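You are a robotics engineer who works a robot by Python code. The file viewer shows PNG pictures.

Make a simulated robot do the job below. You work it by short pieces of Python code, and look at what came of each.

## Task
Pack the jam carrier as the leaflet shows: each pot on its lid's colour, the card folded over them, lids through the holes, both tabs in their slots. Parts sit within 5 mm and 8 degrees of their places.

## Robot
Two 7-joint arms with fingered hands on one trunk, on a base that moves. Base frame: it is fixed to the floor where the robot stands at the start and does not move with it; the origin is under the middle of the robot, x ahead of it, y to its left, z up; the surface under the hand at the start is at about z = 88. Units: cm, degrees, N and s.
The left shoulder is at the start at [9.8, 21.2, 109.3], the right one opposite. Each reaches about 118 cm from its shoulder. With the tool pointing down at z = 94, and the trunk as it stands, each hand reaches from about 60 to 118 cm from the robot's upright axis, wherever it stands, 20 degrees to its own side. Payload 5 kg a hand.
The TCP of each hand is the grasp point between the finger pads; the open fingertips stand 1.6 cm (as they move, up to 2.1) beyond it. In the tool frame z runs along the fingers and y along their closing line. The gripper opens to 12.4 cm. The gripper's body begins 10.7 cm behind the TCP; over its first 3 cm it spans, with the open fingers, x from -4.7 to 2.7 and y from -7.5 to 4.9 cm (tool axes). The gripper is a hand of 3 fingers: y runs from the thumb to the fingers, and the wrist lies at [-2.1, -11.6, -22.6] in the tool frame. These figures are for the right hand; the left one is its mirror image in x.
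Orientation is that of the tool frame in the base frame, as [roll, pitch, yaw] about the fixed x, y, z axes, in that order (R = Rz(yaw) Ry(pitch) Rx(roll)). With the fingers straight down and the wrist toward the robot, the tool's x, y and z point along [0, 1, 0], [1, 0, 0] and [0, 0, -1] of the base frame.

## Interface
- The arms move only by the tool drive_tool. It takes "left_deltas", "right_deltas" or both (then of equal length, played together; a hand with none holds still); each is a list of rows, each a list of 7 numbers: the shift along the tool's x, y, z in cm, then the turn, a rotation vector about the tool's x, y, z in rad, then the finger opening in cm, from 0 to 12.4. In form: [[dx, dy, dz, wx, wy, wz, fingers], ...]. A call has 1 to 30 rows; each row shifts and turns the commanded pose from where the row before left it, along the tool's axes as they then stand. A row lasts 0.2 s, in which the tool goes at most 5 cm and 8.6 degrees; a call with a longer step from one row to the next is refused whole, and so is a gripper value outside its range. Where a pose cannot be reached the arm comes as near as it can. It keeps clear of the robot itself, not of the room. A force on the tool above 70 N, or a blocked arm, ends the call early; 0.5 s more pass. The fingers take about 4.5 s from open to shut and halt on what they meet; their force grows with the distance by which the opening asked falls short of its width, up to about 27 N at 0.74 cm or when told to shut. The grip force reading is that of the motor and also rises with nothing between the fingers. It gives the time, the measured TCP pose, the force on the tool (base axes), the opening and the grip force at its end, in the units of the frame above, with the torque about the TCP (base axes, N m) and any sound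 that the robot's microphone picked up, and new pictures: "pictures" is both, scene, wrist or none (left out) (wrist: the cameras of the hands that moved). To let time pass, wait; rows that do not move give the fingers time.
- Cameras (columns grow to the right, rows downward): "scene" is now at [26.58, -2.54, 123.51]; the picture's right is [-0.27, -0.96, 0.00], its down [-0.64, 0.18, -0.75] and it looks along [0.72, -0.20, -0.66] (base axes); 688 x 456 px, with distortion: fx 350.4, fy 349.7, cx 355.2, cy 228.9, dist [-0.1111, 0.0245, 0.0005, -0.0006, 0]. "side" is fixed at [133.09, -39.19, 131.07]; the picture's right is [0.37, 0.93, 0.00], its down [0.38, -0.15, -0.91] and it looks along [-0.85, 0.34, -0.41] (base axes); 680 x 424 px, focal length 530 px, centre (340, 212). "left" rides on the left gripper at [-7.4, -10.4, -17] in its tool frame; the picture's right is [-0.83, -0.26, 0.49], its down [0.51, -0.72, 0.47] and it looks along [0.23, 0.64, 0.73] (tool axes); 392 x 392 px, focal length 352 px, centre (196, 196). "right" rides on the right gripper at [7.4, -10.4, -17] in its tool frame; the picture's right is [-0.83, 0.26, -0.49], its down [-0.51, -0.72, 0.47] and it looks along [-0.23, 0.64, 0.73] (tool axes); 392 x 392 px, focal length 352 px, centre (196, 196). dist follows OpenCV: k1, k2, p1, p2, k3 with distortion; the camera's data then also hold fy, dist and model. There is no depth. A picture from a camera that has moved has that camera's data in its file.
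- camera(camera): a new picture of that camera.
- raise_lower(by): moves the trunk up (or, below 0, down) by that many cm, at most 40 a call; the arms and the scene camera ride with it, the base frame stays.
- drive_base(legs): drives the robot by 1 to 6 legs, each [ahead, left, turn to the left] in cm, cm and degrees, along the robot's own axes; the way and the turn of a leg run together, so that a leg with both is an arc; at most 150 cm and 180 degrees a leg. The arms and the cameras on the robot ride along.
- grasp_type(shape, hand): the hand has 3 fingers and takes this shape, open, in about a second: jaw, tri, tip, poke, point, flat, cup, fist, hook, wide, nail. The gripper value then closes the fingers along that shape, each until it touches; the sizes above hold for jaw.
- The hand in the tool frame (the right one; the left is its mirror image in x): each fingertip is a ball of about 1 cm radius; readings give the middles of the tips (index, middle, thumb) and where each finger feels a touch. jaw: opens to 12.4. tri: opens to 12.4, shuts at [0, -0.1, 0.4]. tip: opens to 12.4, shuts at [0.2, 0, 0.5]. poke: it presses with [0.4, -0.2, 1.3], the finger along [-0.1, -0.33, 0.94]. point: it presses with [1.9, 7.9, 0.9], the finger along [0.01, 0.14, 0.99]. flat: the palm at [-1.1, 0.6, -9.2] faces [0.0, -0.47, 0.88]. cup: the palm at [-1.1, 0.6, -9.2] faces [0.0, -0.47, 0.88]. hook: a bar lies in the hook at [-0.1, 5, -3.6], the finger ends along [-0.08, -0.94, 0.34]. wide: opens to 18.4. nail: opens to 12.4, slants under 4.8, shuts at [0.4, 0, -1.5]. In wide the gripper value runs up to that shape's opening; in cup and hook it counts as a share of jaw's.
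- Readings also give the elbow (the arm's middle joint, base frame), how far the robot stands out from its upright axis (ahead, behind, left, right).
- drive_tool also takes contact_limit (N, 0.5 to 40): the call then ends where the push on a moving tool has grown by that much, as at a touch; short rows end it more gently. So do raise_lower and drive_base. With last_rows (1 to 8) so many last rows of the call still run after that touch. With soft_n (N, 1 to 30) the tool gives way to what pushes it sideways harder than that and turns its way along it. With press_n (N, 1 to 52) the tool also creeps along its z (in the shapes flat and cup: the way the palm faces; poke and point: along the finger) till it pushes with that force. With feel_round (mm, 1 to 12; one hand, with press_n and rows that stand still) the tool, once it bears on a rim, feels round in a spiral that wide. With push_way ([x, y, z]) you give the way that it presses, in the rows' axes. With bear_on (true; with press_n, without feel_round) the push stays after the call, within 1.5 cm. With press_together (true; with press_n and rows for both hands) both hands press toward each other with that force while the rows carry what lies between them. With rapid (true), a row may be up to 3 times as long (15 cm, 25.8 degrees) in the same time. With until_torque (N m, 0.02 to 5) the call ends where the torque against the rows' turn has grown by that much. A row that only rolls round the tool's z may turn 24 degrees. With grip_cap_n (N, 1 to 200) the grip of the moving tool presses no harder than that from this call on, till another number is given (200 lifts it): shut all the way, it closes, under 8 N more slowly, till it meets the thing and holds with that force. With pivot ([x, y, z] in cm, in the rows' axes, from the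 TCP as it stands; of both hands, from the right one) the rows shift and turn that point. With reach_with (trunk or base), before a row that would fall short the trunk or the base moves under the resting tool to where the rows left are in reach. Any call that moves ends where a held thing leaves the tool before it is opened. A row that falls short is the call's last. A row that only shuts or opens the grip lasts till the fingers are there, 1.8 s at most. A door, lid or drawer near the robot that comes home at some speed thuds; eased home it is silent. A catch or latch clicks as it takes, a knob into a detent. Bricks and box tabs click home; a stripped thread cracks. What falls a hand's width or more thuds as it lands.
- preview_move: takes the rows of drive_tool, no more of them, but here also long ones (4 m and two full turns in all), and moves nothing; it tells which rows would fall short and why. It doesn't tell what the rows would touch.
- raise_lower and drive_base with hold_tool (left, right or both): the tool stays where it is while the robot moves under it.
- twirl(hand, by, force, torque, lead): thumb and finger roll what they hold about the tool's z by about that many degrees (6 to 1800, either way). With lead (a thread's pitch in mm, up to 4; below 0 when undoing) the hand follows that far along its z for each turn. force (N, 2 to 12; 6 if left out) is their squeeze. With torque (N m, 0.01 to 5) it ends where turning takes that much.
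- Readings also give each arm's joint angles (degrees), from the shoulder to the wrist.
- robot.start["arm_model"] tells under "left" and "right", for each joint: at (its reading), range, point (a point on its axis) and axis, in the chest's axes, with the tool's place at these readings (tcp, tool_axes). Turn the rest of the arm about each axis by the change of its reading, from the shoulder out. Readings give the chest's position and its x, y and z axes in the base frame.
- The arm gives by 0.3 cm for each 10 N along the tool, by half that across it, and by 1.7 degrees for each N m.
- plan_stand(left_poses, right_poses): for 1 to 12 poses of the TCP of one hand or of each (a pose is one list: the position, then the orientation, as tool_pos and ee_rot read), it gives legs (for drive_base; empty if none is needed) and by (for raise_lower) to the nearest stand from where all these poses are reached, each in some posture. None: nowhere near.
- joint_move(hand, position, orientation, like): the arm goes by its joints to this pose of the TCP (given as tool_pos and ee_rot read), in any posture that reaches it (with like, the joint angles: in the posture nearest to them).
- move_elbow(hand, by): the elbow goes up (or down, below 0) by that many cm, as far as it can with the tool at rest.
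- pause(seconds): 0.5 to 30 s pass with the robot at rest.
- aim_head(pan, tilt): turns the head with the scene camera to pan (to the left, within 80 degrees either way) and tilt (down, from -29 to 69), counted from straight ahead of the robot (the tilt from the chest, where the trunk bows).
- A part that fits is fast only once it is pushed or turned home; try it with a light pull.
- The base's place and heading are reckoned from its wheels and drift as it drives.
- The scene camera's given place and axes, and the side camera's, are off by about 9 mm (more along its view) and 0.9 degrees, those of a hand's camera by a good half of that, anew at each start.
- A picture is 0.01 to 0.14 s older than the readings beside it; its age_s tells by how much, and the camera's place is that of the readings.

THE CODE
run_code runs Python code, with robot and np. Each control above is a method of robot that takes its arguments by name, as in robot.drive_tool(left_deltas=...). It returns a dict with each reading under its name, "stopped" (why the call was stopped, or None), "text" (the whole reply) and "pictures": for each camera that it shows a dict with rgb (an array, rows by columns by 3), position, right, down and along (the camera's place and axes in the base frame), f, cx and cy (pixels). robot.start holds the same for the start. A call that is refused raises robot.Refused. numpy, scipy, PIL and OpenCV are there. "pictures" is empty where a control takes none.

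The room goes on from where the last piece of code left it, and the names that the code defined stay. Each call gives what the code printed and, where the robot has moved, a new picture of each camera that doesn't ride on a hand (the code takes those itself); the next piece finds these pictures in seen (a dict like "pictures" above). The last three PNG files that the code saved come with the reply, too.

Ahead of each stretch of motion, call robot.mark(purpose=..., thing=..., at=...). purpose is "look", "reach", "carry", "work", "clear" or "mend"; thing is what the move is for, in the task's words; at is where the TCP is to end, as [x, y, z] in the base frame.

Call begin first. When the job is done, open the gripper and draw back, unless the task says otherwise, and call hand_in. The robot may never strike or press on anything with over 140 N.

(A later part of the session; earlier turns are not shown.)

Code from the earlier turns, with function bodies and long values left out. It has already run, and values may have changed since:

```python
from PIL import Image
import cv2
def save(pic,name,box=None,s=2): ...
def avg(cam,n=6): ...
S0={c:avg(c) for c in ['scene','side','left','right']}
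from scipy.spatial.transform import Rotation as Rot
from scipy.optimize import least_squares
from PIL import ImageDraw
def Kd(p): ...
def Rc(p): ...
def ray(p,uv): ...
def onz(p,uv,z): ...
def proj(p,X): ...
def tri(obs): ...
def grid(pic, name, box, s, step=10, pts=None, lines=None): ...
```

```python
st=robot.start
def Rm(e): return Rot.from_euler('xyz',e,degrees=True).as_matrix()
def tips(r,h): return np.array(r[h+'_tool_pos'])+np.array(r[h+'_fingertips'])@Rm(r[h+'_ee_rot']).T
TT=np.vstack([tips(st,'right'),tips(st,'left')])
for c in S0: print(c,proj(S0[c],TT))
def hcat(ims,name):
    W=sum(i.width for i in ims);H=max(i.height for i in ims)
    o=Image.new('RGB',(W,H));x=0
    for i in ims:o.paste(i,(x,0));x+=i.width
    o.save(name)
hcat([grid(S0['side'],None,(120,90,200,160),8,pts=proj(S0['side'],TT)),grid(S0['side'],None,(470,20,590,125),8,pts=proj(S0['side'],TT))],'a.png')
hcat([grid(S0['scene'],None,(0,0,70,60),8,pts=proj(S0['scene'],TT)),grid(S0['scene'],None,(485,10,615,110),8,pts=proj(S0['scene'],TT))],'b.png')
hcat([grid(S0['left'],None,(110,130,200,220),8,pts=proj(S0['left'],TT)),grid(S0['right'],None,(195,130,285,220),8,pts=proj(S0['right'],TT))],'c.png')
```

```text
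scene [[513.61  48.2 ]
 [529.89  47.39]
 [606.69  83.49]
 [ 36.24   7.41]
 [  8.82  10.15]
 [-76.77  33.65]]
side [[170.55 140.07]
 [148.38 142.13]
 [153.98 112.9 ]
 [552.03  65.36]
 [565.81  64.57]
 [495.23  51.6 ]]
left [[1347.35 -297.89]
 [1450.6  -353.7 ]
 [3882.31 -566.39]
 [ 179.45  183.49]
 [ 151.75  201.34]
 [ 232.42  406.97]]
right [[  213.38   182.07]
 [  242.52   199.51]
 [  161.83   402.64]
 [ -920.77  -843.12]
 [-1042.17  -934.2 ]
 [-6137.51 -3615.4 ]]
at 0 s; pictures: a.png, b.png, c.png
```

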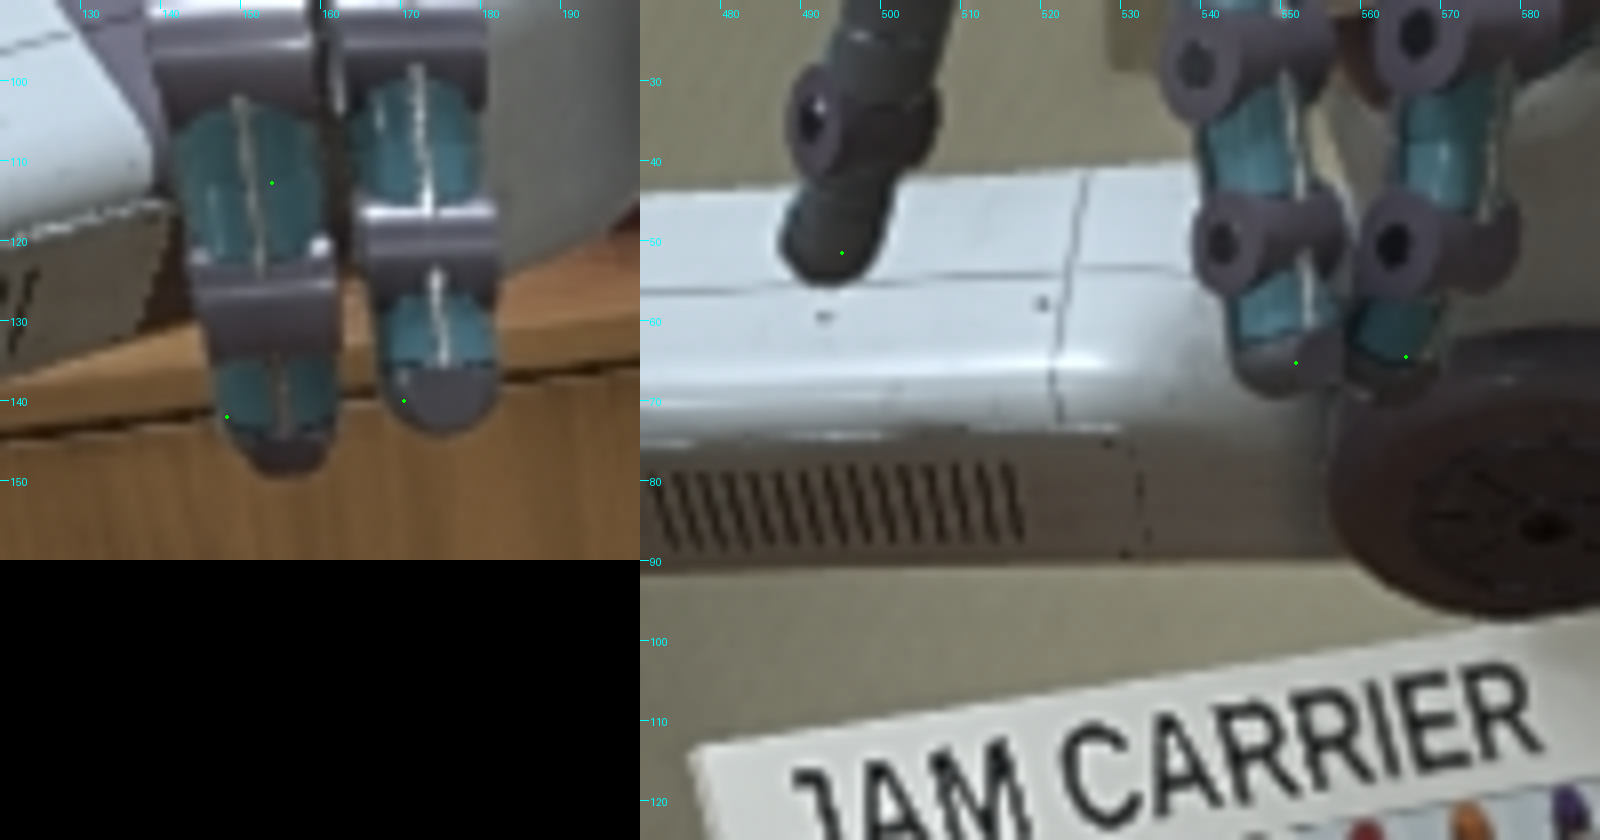

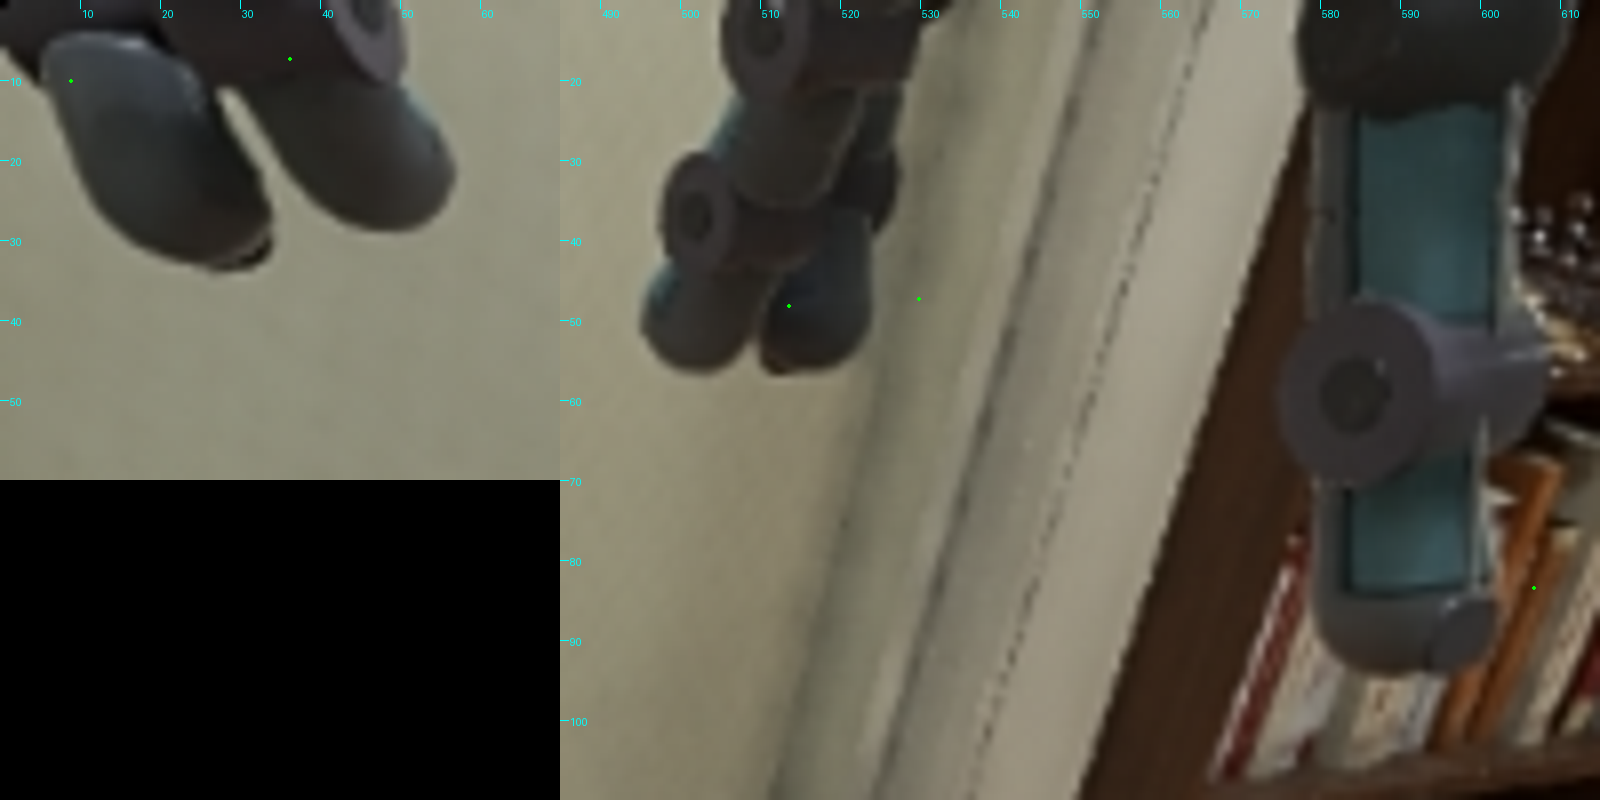

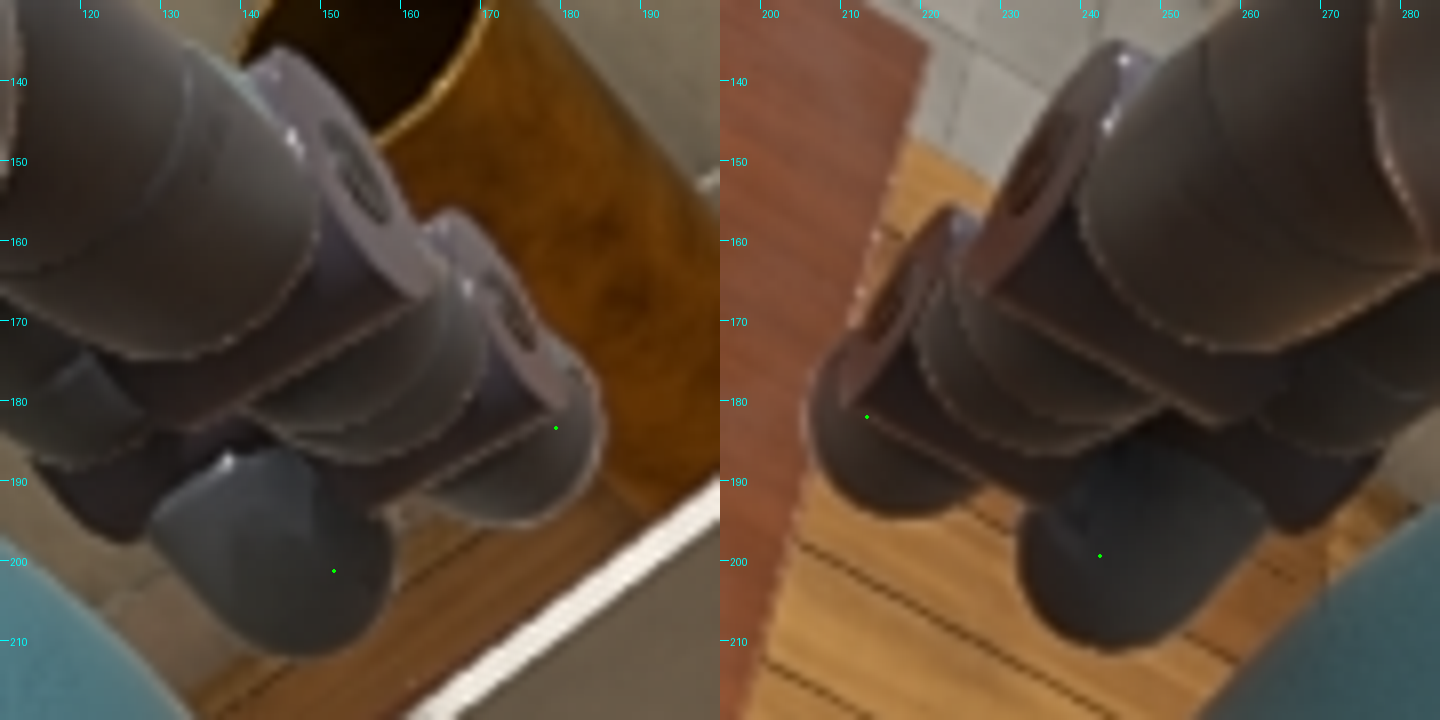

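```python
CAMS=['scene','side','left','right']
for c in CAMS: S0[c]['name']=c
ERR={c:np.zeros(6) for c in CAMS}
def cor(p,e=None):
    if e is None: e=ERR[p['name']]
    R=Rc(p); q=dict(p); q['position']=np.array(p['position'])+R@e[:3]
    R2=R@Rot.from_rotvec(np.radians(e[3:])).as_matrix()
    q['right'],q['down'],q['along']=R2.T
    return q
def px(box,s,x,y): return (box[0]+x/s,box[1]+y/s)
OBS=[]
def add(p,box,s,d,sig=0.4):
    for k,(x,y) in d.items(): OBS.append((p,k,np.array(px(box,s,x,y)),sig))
add(S0['scene'],(245,140),8,dict(A=(1401,622),B=(1272,115),D=(91,651),s1a=(1319,531),s1b=(1298,437),s2a=(1255,249),s2b=(1238,176),dR=(1157,517),dO=(1130,340),dP=(1104,190),hR=(553,529),hO=(572,353),hP=(590,200)))
add(S0['side'],(250,255),6.5,dict(A=(91,142),B=(75,711),C=(1452,606),D=(1173,76),s1a=(145,208),s1b=(144,286),s2a=(141,498),s2b=(140,601),dR=(290,211),dO=(302,378),dP=(314,571),hR=(833,178),hO=(886,339),hP=(950,526)))
add(S0['right'],(0,40),6,dict(A=(106,1316),B=(777,764),s1a=(188,1166),s1b=(316,1067),s2a=(569,866),s2b=(660,794),dO=(331,854),dP=(540,708),hP=(139,337)))
add(S0['left'],(220,60),4,dict(C=(594,276),b3=(570,1281),Ltop=(493,99)))
add(S0['scene'],(140,220),6,dict(b0=(1387,503),b1=(1209,132),b2=(88,882),tR=(1058,169),tO=(597,219),tP=(204,355)))
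add(S0['side'],(305,170),8,dict(b0=(72,436),b1=(288,664),b3=(1289,432),tR=(366,208),tO=(750,171),tP=(1007,104)))
add(S0['side'],(470,20),8,dict(Ltop=(694-640,748)),1)
add(S0['scene'],(0,0),1,dict(Ltop=(203,42)),1.5)
FIX={}
def addfix(p,X,uv,sig):
    k='f%d'%len(FIX);FIX[k]=np.array(X);OBS.append((p,k,np.array(uv,float),sig))
for i,uv in [(0,(174.7,137.6)),(1,(154.5,141.5)),(3,(550.3,63.3)),(4,(564.2,64)),(5,(493.8,49.7))]: addfix(S0['side'],TT[i],uv,1.5)
for i,uv in [(0,(502.5,49.5)),(1,(517,49)),(2,(590.5,84)),(3,(46,19)),(4,(21,22))]: addfix(S0['scene'],TT[i],uv,2.0)
for i,uv in [(0,(217.5,183.5)),(1,(244,200))]: addfix(S0['right'],TT[i],uv,2.5)
for i,uv in [(3,(174.5,184.5)),(4,(147.5,200.5))]: addfix(S0['left'],TT[i],uv,2.5)
PAR=dict(cx=70,cy=-20,cz=88.3,cyaw=-15,W=20,uA=-4.5,uD=24,us=-3.5,sv=5.5,sl=1.4,pitch=6.5,uh=13,bz=88.6,tz=96,
 b0x=48,b0y=-10,b1x=60,b1y=-10,b2x=48,b2y=15,b3x=60,b3y=15,tRx=54,tRy=-5,tOx=54,tOy=4,tPx=54,tPy=10,Lx=80,Ly=5,Lz=110)
def cardF(P):
    a=np.radians(P['cyaw']);ev=np.array([np.cos(a),np.sin(a),0]);eu=np.array([-np.sin(a),np.cos(a),0])
    return np.array([P['cx'],P['cy'],P['cz']]),eu,ev
def points(P):
    o,eu,ev=cardF(P);f=lambda u,v:o+u*eu+v*ev;h=P['W']/2
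    D=dict(A=f(P['uA'],-h),B=f(P['uA'],h),C=f(P['uD'],h),D=f(P['uD'],-h),
      s1a=f(P['us'],-P['sv']-P['sl']),s1b=f(P['us'],-P['sv']+P['sl']),s2a=f(P['us'],P['sv']-P['sl']),s2b=f(P['us'],P['sv']+P['sl']))
    for k,i in zip('ROP',(-1,0,1)):
        D['d'+k]=f(0,i*P['pitch']);D['h'+k]=f(P['uh'],i*P['pitch']);D['t'+k]=np.array([P['t'+k+'x'],P['t'+k+'y'],P['tz']])
    for i in range(4): D['b%d'%i]=np.array([P['b%dx'%i],P['b%dy'%i],P['bz']])
    D['Ltop']=np.array([P['Lx'],P['Ly'],P['Lz']])
    D.update(FIX);return D
PRI={'cz':(88.3,0.5)}
def BA(show=True):
    keys=list(PAR)
    def res(x):
        E={c:x[6*i:6*i+6] for i,c in enumerate(CAMS)};P=dict(zip(keys,x[24:]));D=points(P);r=[];cache={}
        for p,k,uv,s in OBS:
            if id(p) not in cache: cache[id(p)]=cor(p,E[p['name']])
            r+=list((proj(cache[id(p)],D[k])[0]-uv)/s)
        for c in CAMS:
            m=1 if c in('scene','side') else .55
            r+=list(E[c]/(m*np.array([.55,.55,1.0,.55,.55,.55])))
        for k,(v,s) in PRI.items(): r.append((P[k]-v)/s)
        return np.array(r)
    x0=np.r_[np.concatenate([ERR[c] for c in CAMS]),[PAR[k] for k in keys]]
    s=least_squares(res,x0,loss='soft_l1',f_scale=2)
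    sd=np.sqrt(np.diag(np.linalg.pinv(s.jac.T@s.jac)))
    for i,c in enumerate(CAMS): ERR[c]=s.x[6*i:6*i+6]
    PAR.update(dict(zip(keys,s.x[24:])))
    if show:
        print(ERR);print(', '.join('%s %.2f±%.2f'%(k,PAR[k],sd[24+i]) for i,k in enumerate(keys)))
        r=res(s.x);print('rms',np.sqrt(np.mean(r**2)))
        for i,(p,k,uv,sg) in enumerate(OBS):
            if np.abs(r[2*i:2*i+2]).max()>1.8: print(p['name'],k,r[2*i:2*i+2]*sg)
BA()
```

```text
{'scene': array([-0.1 ,  0.2 , -1.96, -0.13,  0.36,  0.97]), 'side': array([ 0.03,  0.02, -1.39, -0.4 , -0.17,  0.08]), 'left': array([ 0.32,  0.02, -0.51,  0.06,  0.17,  0.09]), 'right': array([-0.09,  0.01, -0.15,  0.07, -0.47, -0.2 ])}
cx 74.78±0.13, cy -22.51±0.08, cz 88.28±0.11, cyaw -15.39±0.15, W 20.45±0.08, uA -4.63±0.03, uD 21.93±0.08, us -3.39±0.03, sv 5.50±0.03, sl 1.64±0.02, pitch 6.61±0.04, uh 12.75±0.05, bz 88.67±0.12, tz 95.51±0.11, b0x 49.70±0.13, b0y -11.15±0.11, b1x 61.62±0.14, b1y -10.52±0.09, b2x 48.23±0.14, b2y 14.70±0.14, b3x 60.05±0.16, b3y 15.30±0.12, tRx 54.51±0.13, tRy -5.79±0.10, tOx 55.78±0.13, tOy 3.11±0.10, tPx 54.37±0.13, tPy 10.52±0.11, Lx 76.45±0.16, Ly 3.07±0.12, Lz 114.44±0.12
rms 0.44279974111092224
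at 0 s; pictures: none, as the robot has not moved
```

```python
def rect(p,o,ea,eb,ar,br,s=40,step=1):
    q=cor(p)
    a=np.arange(ar[0],ar[1],1/s)+.5/s;b=np.arange(br[0],br[1],1/s)+.5/s
    A,B=np.meshgrid(a,b);X=o+A[...,None]*ea+B[...,None]*eb
    Xc=(X.reshape(-1,3)-q['position'])@Rc(q);K,d=Kd(q)
    x=Xc[:,0]/Xc[:,2];y=Xc[:,1]/Xc[:,2];r2=x*x+y*y;k=1+d[0]*r2+d[1]*r2**2
    xd=x*k+2*d[2]*x*y+d[3]*(r2+2*x*x);yd=y*k+d[2]*(r2+2*y*y)+2*d[3]*x*y
    U=(K[0,0]*xd+K[0,2]-.5).reshape(A.shape).astype(np.float32);V=(K[1,1]*yd+K[1,2]-.5).reshape(A.shape).astype(np.float32)
    arr=cv2.remap(p['rgb'],U,V,cv2.INTER_CUBIC)
    im=Image.fromarray(arr);dr=ImageDraw.Draw(im)
    if step:
      for t in range(int(np.ceil(ar[0])),int(ar[1])+1,step):
        dr.line([((t-ar[0])*s,0),((t-ar[0])*s,8)],fill=(0,255,255));dr.text(((t-ar[0])*s+2,8),str(t),fill=(0,255,255))
      for t in range(int(np.ceil(br[0])),int(br[1])+1,step):
        dr.line([(0,(t-br[0])*s),(8,(t-br[0])*s)],fill=(0,255,255));dr.text((10,(t-br[0])*s-4),str(t),fill=(0,255,255))
    return im,arr,a,b
o,eu,ev=cardF(PAR);ez=np.array([0,0,1.])
im,arr,a,b=rect(S0['side'],o,eu,ev,(-6,30),(-12,12));im.save('a.png')
g=arr.mean(2)[(abs(abs(b)-3.3)<.3)].mean(0)
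for lo,hi in[(2.7,4.3),(8.5,10.3),(15,17)]:
    m=(a>lo)&(a<hi);w=np.clip(g[m].max()-g[m]-4,0,None);print((a[m]*w).sum()/w.sum())
im,arr,a,b=rect(S0['scene'],o,eu,ev,(-6,30),(-12,12));im.save('b.png')
g=arr.mean(2)[(abs(abs(b)-3.3)<.3)].mean(0)
for lo,hi in[(2.7,4.3),(8.5,10.3),(15,17)]:
    m=(a>lo)&(a<hi);w=np.clip(g[m].max()-g[m]-4,0,None);print((a[m]*w).sum()/w.sum())
im,*_=rect(S0['scene'],np.array([0,0,88.]),np.array([0,1.,0]),np.array([1.,0,0]),(-50,40),(35,110),12,5);im.save('c.png')
```

```text
3.376420164790245
9.266702762121733
16.14829438978715
3.3733919298794905
9.275553897573099
16.155510169802415
at 0 s; pictures: a.png, b.png, c.png
```

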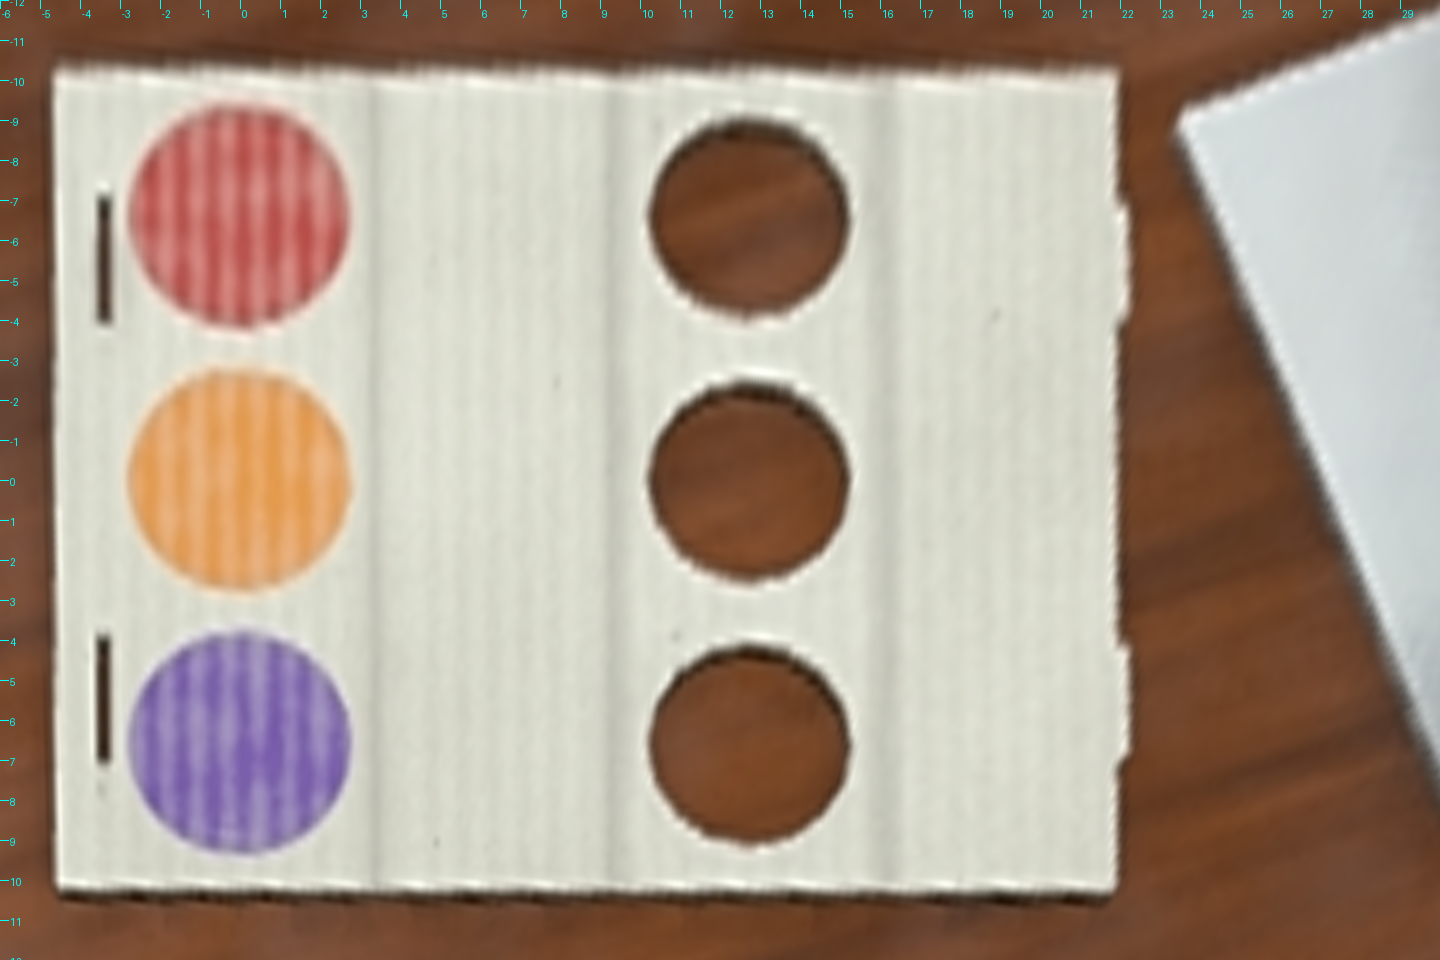

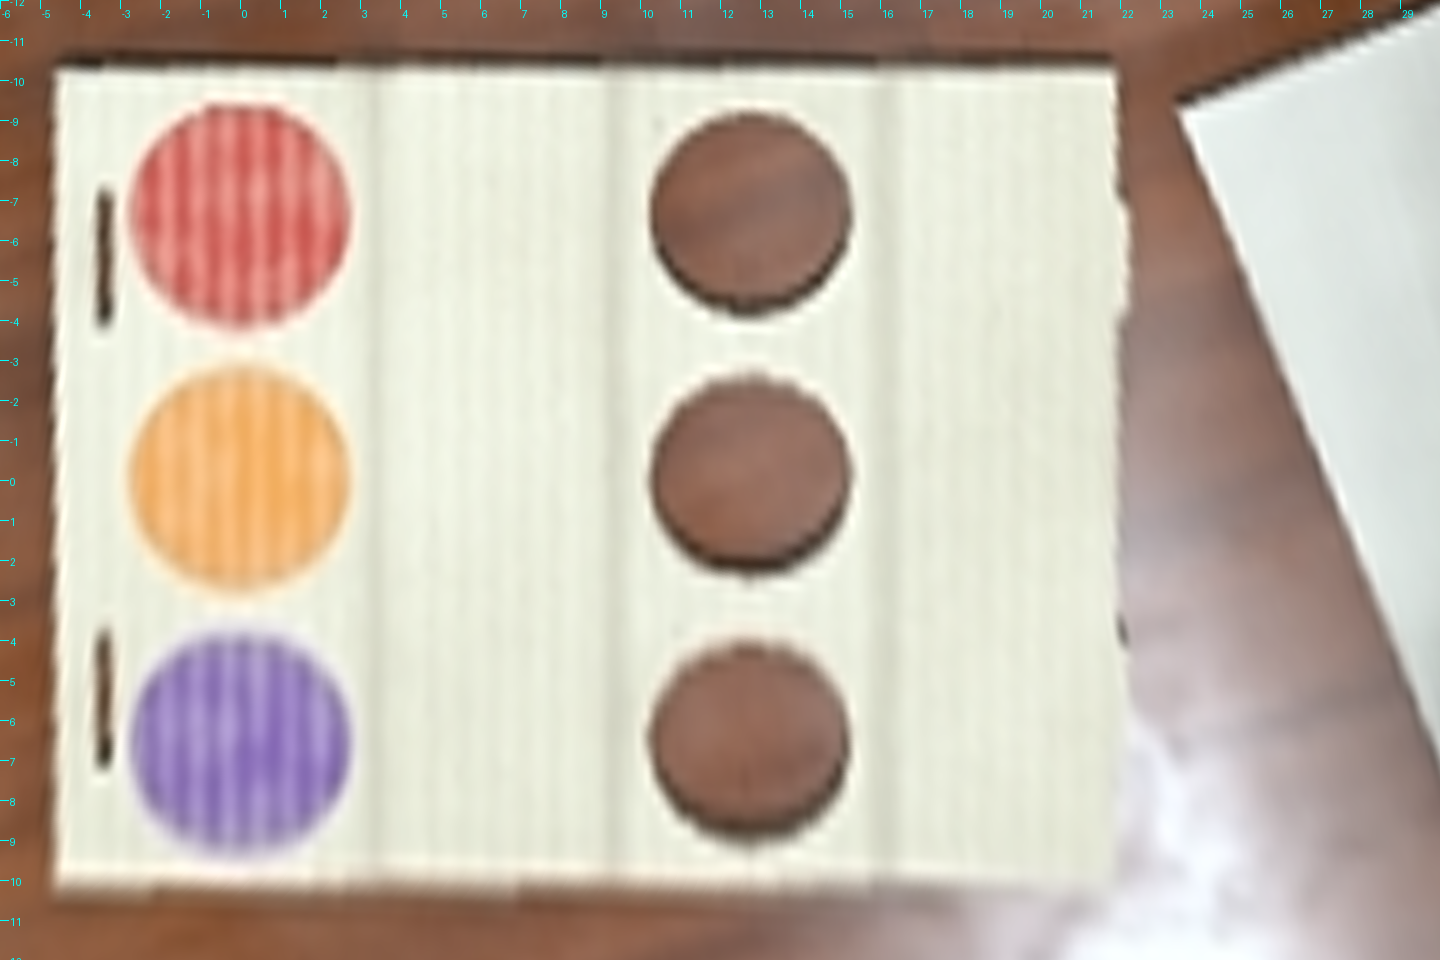

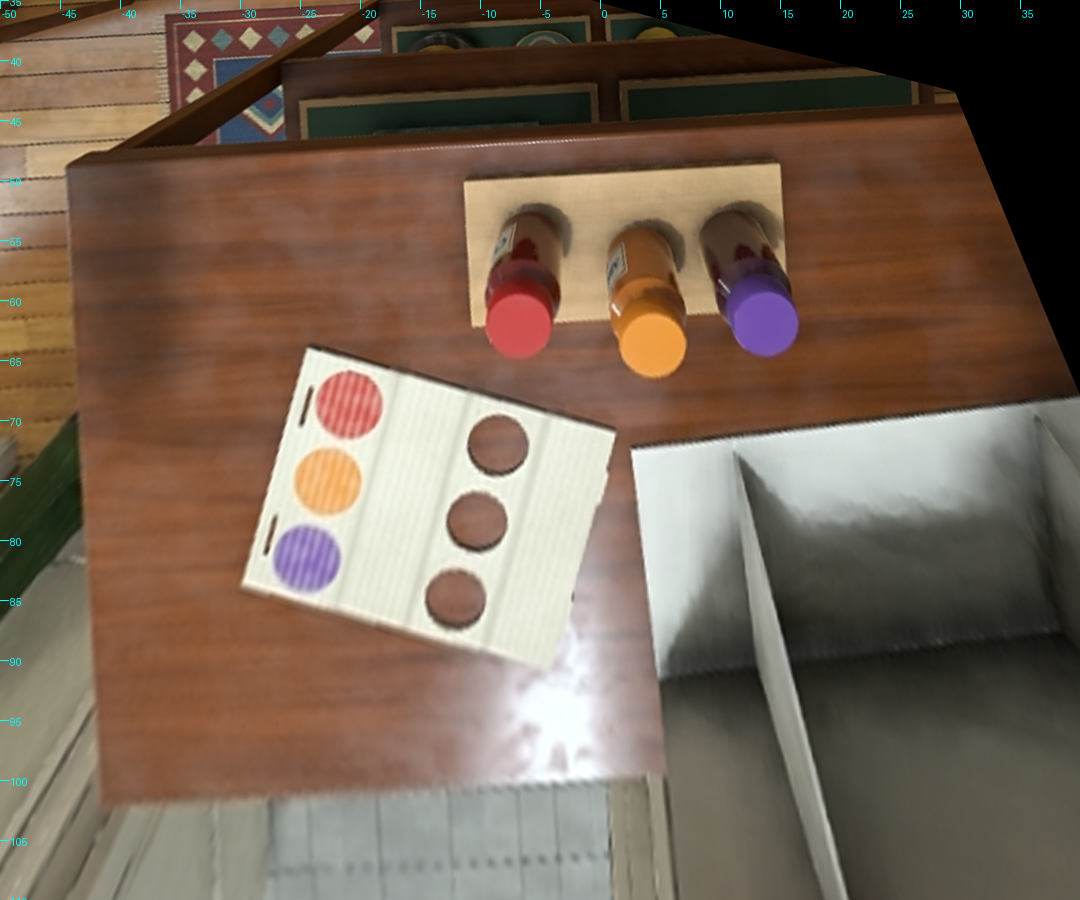

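```python
SS=avg('side',24);SS['name']='side'
hcat([grid(SS,None,(550,112,598,140),16,0),grid(SS,None,(553,153,590,195),18,0)],'a.png')
hcat([grid(SS,None,(608,140,642,190),14,0),grid(SS,None,(618,235,652,288),14,0),grid(SS,None,(553,258,587,305),14,0)],'b.png')
def circ(c,r,n=48):
    t=np.linspace(0,2*np.pi,n);return np.array(c)+r*np.c_[np.cos(t),np.sin(t),0*t]
def potlines(p,x,y,zb,H=6.85,rl=2.2,rb=2.6):
    q=cor(p);return [proj(q,circ((x,y,zb+h),r)) for h,r in[(H,rl),(H-1.3,rl),(4.6,rb),(0.1,rb)]]
ims=[]
for c,box,s in[('scene',(145,225,350,340),5),('side',(330,172,450,240),6)]:
    L=sum([potlines(S0[c],PAR['t'+k+'x'],PAR['t'+k+'y'],PAR['bz']) for k in 'ROP'],[])
    ims.append(grid(S0[c],None,box,s,lines=L))
hcat(ims,'c.png')
```

```text
at 0 s; pictures: a.png, b.png, c.png
```

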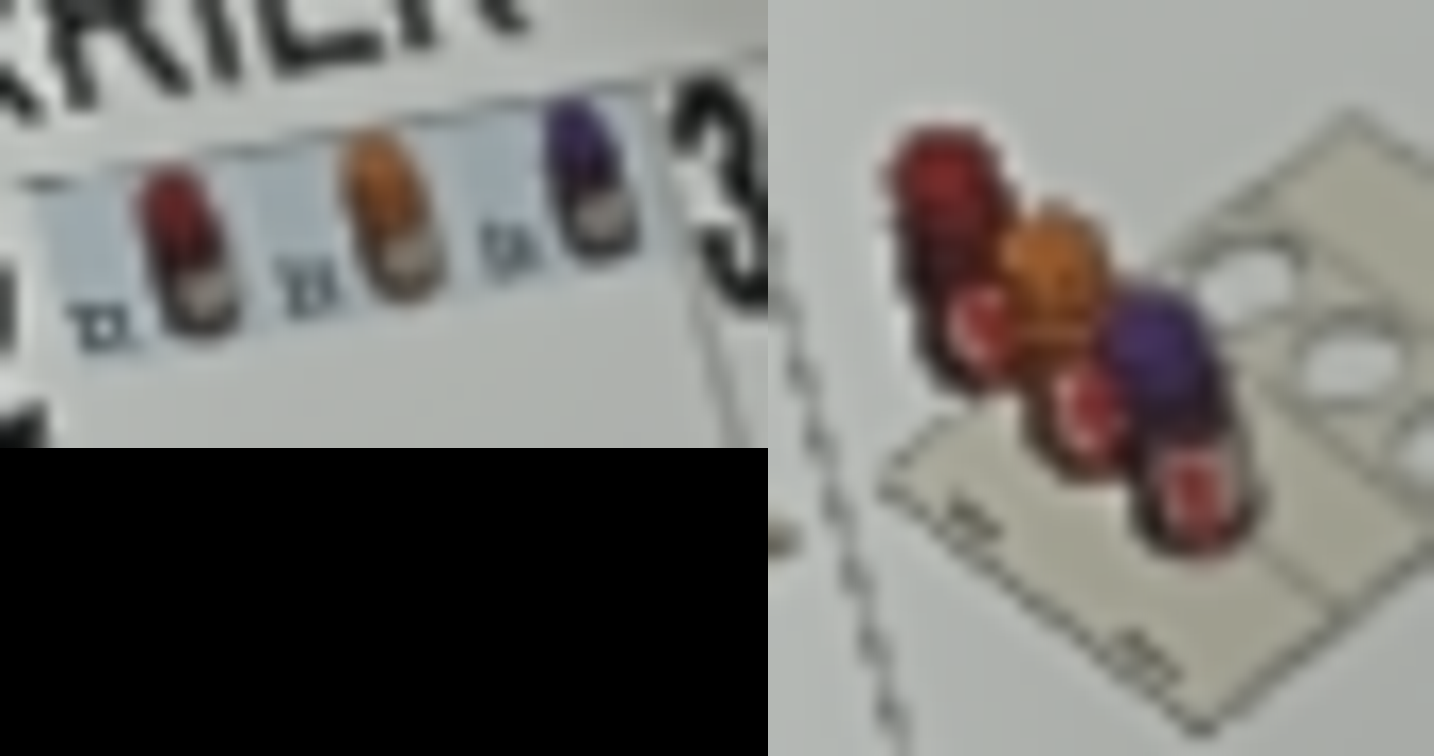

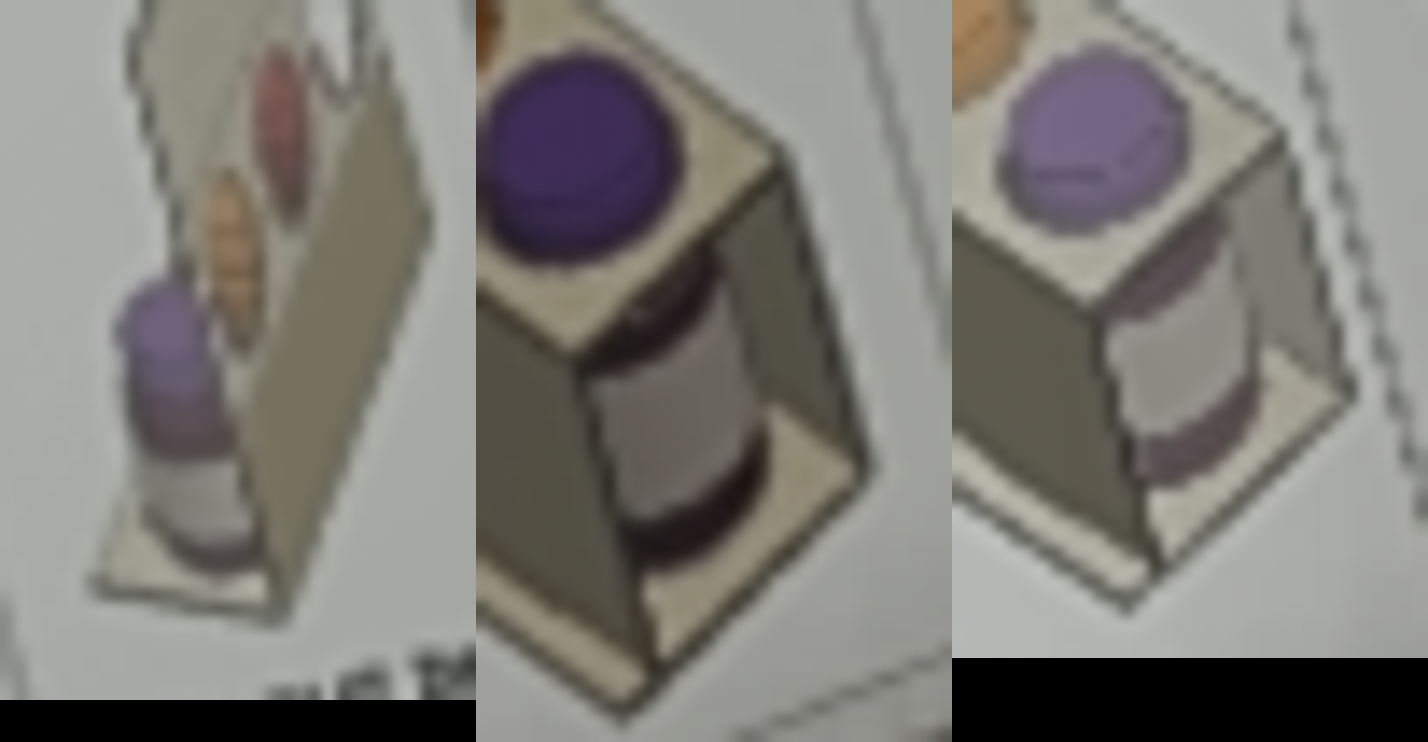

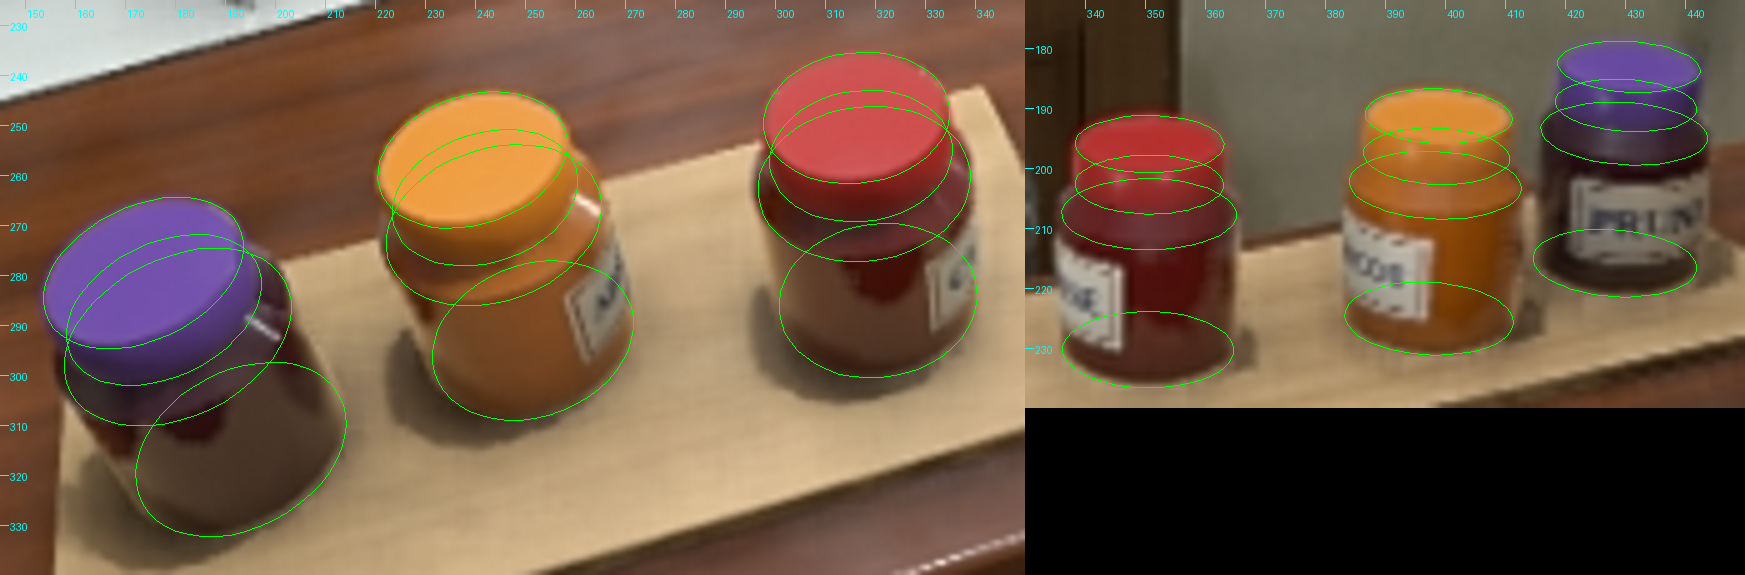

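```python
def unwrap(p,x,y,zb,r=2.66,s=3):
    q=cor(p);az=np.arange(-200,160,1/s);h=np.arange(6,-0.2,-1/25)
    A,Hh=np.meshgrid(np.radians(az),h)
    X=np.stack([x+r*np.cos(A),y+r*np.sin(A),zb+Hh],-1)
    uv=proj(q,X.reshape(-1,3)).reshape(A.shape+(2,)).astype(np.float32)-.5
    arr=cv2.remap(p['rgb'],uv[...,0],uv[...,1],cv2.INTER_CUBIC)
    vis=(np.cos(A)*(q['position'][0]-X[...,0])+np.sin(A)*(q['position'][1]-X[...,1]))>0
    arr[~vis]=0
    im=Image.fromarray(arr);d=ImageDraw.Draw(im)
    for t in range(-200,160,10):
        d.line([((t+200)*s,0),((t+200)*s,8)],fill=(0,255,255))
        if t%20==0:d.text(((t+200)*s,8),str(t),fill=(0,255,255))
    return np.array(im)
Image.fromarray(np.vstack([unwrap(p,PAR['t'+k+'x'],PAR['t'+k+'y'],PAR['bz']) for k in 'ROP' for p in (S0['scene'],SS)])).save('a.png')
def C(u,v,h=0): return o+u*eu+v*ev+h*ez
poses=[[54.4,10.5,93,180,0,90],[55.8,3.1,93,180,0,90],[54.5,-5.8,93,180,0,90],list(C(0,6.6,4.5))+[180,0,90],list(C(0,0,4.5))+[180,0,165],list(C(0,-6.6,4.5))+[180,0,175],list(C(12.7,-3.3,0))+[180,0,74.6]]
poses=[[float(a) for a in p] for p in poses]
for p in poses: print(p,robot.plan_stand(right_poses=[p])['text'])
print(robot.plan_stand(right_poses=poses))
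```

```text
[54.4, 10.5, 93.0, 180.0, 0.0, 90.0] legs: []
by: 0.0
[55.8, 3.1, 93.0, 180.0, 0.0, 90.0] legs: []
by: 0.0
[54.5, -5.8, 93.0, 180.0, 0.0, 90.0] legs: []
by: 0.0
[81.14393612391018, -24.2647590702537, 92.78350412704555, 180.0, 0.0, 90.0] legs: []
by: 0.0
[74.78073170715969, -22.512723239955978, 92.78350412704555, 180.0, 0.0, 165.0] legs: []
by: 0.0
[68.4175272904092, -20.760687409658257, 92.78350412704555, 180.0, 0.0, 175.0] legs: []
by: 0.0
[74.97047117223613, -9.39235743196905, 88.28350412704555, 180.0, 0.0, 74.6] legs: []
by: 0.0
{'stopped': None, 'text': 'legs: []\nby: 0.0', 'legs': [], 'by': 0.0, 'pictures': {}}
at 0 s; pictures: scene, side, a.png
```

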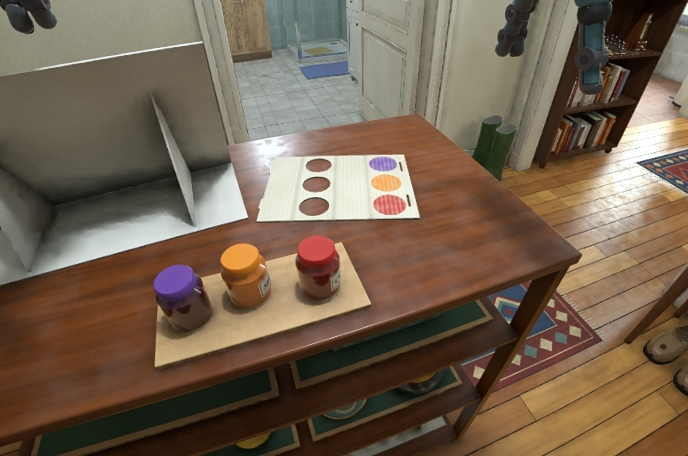

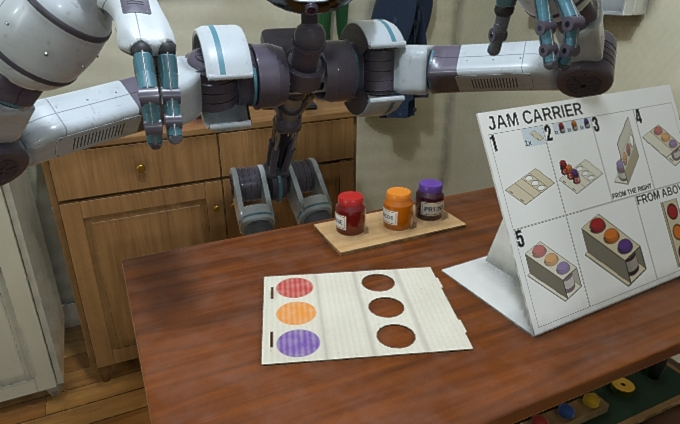

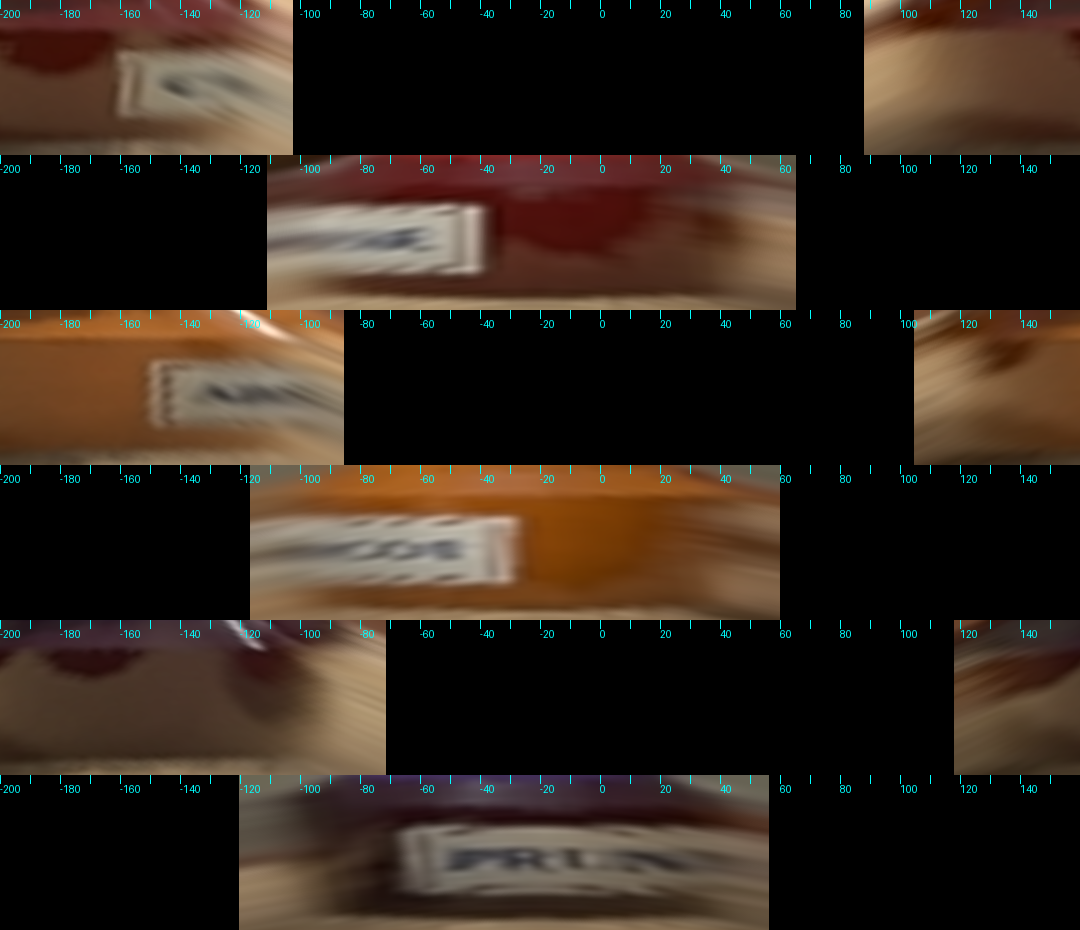

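```python
from scipy.spatial.transform import Slerp
from scipy.interpolate import PchipInterpolator
LAST=dict(robot.start)
def upd(r):
    LAST.update({k:v for k,v in r.items() if k not in('pictures',)})
    for k,p in r.get('pictures',{}).items(): p['name']=k
    return r
def pose(h): return np.array(LAST[h+'_tool_pos'],float),Rm(LAST[h+'_ee_rot'])
def Rz(yaw): return Rm([180,0,yaw])
def rot(ax,deg): return Rot.from_rotvec(np.array(ax)/np.linalg.norm(ax)*np.radians(deg)).as_matrix()
def torows(start,seq):
    p,R=start;rows=[]
    for q,S,g in seq:
        rows.append([float(a) for a in np.r_[R.T@(q-p),Rot.from_matrix(R.T@S).as_rotvec(),g]]);p,R=q,S
    return rows
def spline(start,g0,wps,vs=3.5,ws=7.0,n=None,ease=True):
    # wps: (pos,R,grip); smooth path through them
    Ps=np.array([start[0]]+[np.array(w[0],float) for w in wps]);Rs=Rot.from_matrix([start[1]]+[w[1] for w in wps]);G=[g0]+[w[2] for w in wps]
    d=[max(np.linalg.norm(Ps[i+1]-Ps[i])/vs,np.degrees((Rs[i].inv()*Rs[i+1]).magnitude())/ws,1e-3) for i in range(len(wps))]
    T=np.r_[0,np.cumsum(d)];f=PchipInterpolator(T,Ps);sl=Slerp(T,Rs)
    if n is None:n=max(2,int(np.ceil(T[-1]))+(2 if ease else 0))
    w=np.ones(n)
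    if ease and n>=5: w[[0,-1]]=.35;w[[1,-2]]=.7
    t=np.clip(np.cumsum(w)/w.sum()*T[-1],0,T[-1])
    return [(f(x),sl(x).as_matrix(),float(np.interp(x,T,G))) for x in t]
def brief(r,hs=('right',)):
    print('stopped',r['stopped'],'clock',r.get('clock'))
    for h in hs:
        print(h,*['%s=%s'%(k[len(h)+1:],r[k]) for k in r if k.startswith(h+'_')],sep='\n  ')
    for k in r:
        if not k.startswith(('left_','right_')) and k not in('pictures','text','stopped','clock','stands out','chest axes','head pan, tilt'): print(k,r[k])
def prev(h,seq,start=None):
    return robot.preview_move(**{h+'_deltas':torows(start or pose(h),seq)})['text']
AM=robot.start['arm_model']
def FK(h,q,full=False):
    m=AM[h];Rt=np.eye(3);t=np.zeros(3);pts=[]
    for i in range(7):
        a=np.array(m['axis'][i]);p=np.array(m['point'][i]);pts.append(Rt@p+t)
        Ri=rot(a,q[i]-m['at'][i]);t=t+Rt@(p-Ri@p);Rt=Rt@Ri
    Cx=np.array(LAST['chest axes']).T;c=np.array(LAST['chest position'])
    P=c+Cx@(Rt@np.array(m['tcp'])+t);R=Cx@Rt@np.array(m['tool_axes']).T
    return (P,R,c+np.array(pts)@Cx.T) if full else (P,R)
def IK(h,P,R,q0,wm=0.002):
    rg=np.array(AM[h]['range']);q0=np.clip(np.array(q0,float),rg[:,0]+.1,rg[:,1]-.1)
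    def f(q):
        p,r=FK(h,q);return np.r_[p-P,20*Rot.from_matrix(R.T@r).as_rotvec(),wm*(q-q0),0.3*((q-rg.mean(1))/(np.ptp(rg,axis=1)/2))**8]
    s=least_squares(f,q0,bounds=(rg[:,0],rg[:,1]));return s.x,np.linalg.norm(f(s.x)[:6])
print(FK('right',LAST['right_joint angles'],True))
POT={k:np.array([PAR['t'+k+'x'],PAR['t'+k+'y'],PAR['bz']]) for k in 'ROP'}
for yp in (100,115,130):
    seq=[(POT['P']+[0,-8,16],Rz(yp),8),(POT['P']+[0,0,10],Rz(yp),8),(POT['P']+[0,0,4.5],Rz(yp),8),(POT['P']+[2,0,13],Rz(yp),8),(C(0,6.6,9),Rz(yp-9.4),8),(C(0,6.6,4.5),Rz(yp-9.4),8)]
    print(yp,prev('right',seq))
    q=LAST['right_joint angles']
    for P_,R_,g in seq:
        q,e=IK('right',P_,R_,q);print(q.round(),round(e,2),FK('right',q,True)[2][[3,5]].round().tolist())
```

```text
(array([ 59.32, -35.89, 113.2 ]), array([[ 0.,  1.,  0.],
       [ 1., -0., -0.],
       [-0.,  0., -1.]]), array([[  9.71, -12.82, 109.28],
       [  9.71, -21.19, 109.28],
       [ 15.22, -34.25, 107.03],
       [ 30.48, -64.16, 104.39],
       [ 37.69, -57.4 , 115.11],
       [ 47.68, -38.  , 135.72],
       [ 51.01, -38.  , 131.34]]))
100 every row is in reach
right fingertips at the last pose, as now bent (base frame): [[88.3, -23.3, 92.5], [88.4, -25.8, 92.4], [74.0, -24.4, 92.6]]
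[ 140.   34.  -76.  134. -104.   98.  -92.] 0.0 [[50.0, -45.0, 120.0], [43.0, -2.0, 127.0]]
[ 143.   23.  -88.  131. -109.   92.  -82.] 0.0 [[53.0, -37.0, 123.0], [43.0, 6.0, 121.0]]
[ 141.   23.  -94.  132. -115.   89.  -79.] 0.0 [[54.0, -36.0, 121.0], [43.0, 6.0, 116.0]]
[ 145.   24.  -87.  127. -106.   91.  -86.] 0.0 [[52.0, -37.0, 124.0], [45.0, 6.0, 124.0]]
[ 136.   55.  -90.  106. -111.   73. -126.] 0.0 [[39.0, -59.0, 115.0], [70.0, -27.0, 120.0]]
[ 132.   56.  -91.  107. -115.   70. -125.] 0.0 [[39.0, -59.0, 113.0], [70.0, -27.0, 115.0]]
115 every row is in reach
right fingertips at the last pose, as now bent (base frame): [[87.8, -21.5, 92.4], [88.5, -23.9, 92.4], [74.2, -26.2, 92.6]]
[ 130.   35.  -66.  134. -105.   95. -110.] 0.0 [[50.0, -46.0, 114.0], [45.0, -4.0, 127.0]]
[ 134.   27.  -80.  131. -112.   89. -100.] 0.0 [[53.0, -39.0, 116.0], [45.0, 4.0, 121.0]]
[ 133.   27.  -87.  133. -118.   84.  -97.] 0.0 [[54.0, -40.0, 115.0], [45.0, 4.0, 116.0]]
[ 139.   27.  -82.  128. -108.   85. -103.] 0.0 [[53.0, -40.0, 120.0], [47.0, 4.0, 124.0]]
[ 133.   57.  -87.  104. -104.   67. -145.] 0.0 [[39.0, -59.0, 113.0], [71.0, -29.0, 120.0]]
[ 132.   58.  -91.  105. -107.   62. -143.] 0.0 [[38.0, -60.0, 113.0], [71.0, -29.0, 115.0]]
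130 every row is in reach
right fingertips at the last pose, as now bent (base frame): [[86.8, -19.9, 92.4], [88.2, -22.0, 92.3], [75.0, -27.9, 92.6]]
[ 122.   36.  -58.  132. -103.   93. -127.] 0.0 [[50.0, -47.0, 108.0], [47.0, -7.0, 127.0]]
[ 125.   28.  -72.  131. -111.   86. -119.] 0.0 [[53.0, -41.0, 110.0], [47.0, 1.0, 121.0]]
[ 124.   30.  -79.  132. -117.   81. -117.] 0.0 [[53.0, -42.0, 109.0], [47.0, 1.0, 116.0]]
[ 132.   29.  -75.  127. -106.   82. -121.] 0.0 [[53.0, -42.0, 115.0], [49.0, 1.0, 124.0]]
[ 131.   57.  -84.  101.  -94.   64. -165.] 0.01 [[38.0, -60.0, 112.0], [72.0, -32.0, 120.0]]
[ 134.   58.  -93.  102.  -95.   57. -164.] 0.01 [[38.0, -60.0, 113.0], [72.0, -32.0, 115.0]]
at 0 s; pictures: scene, side
```

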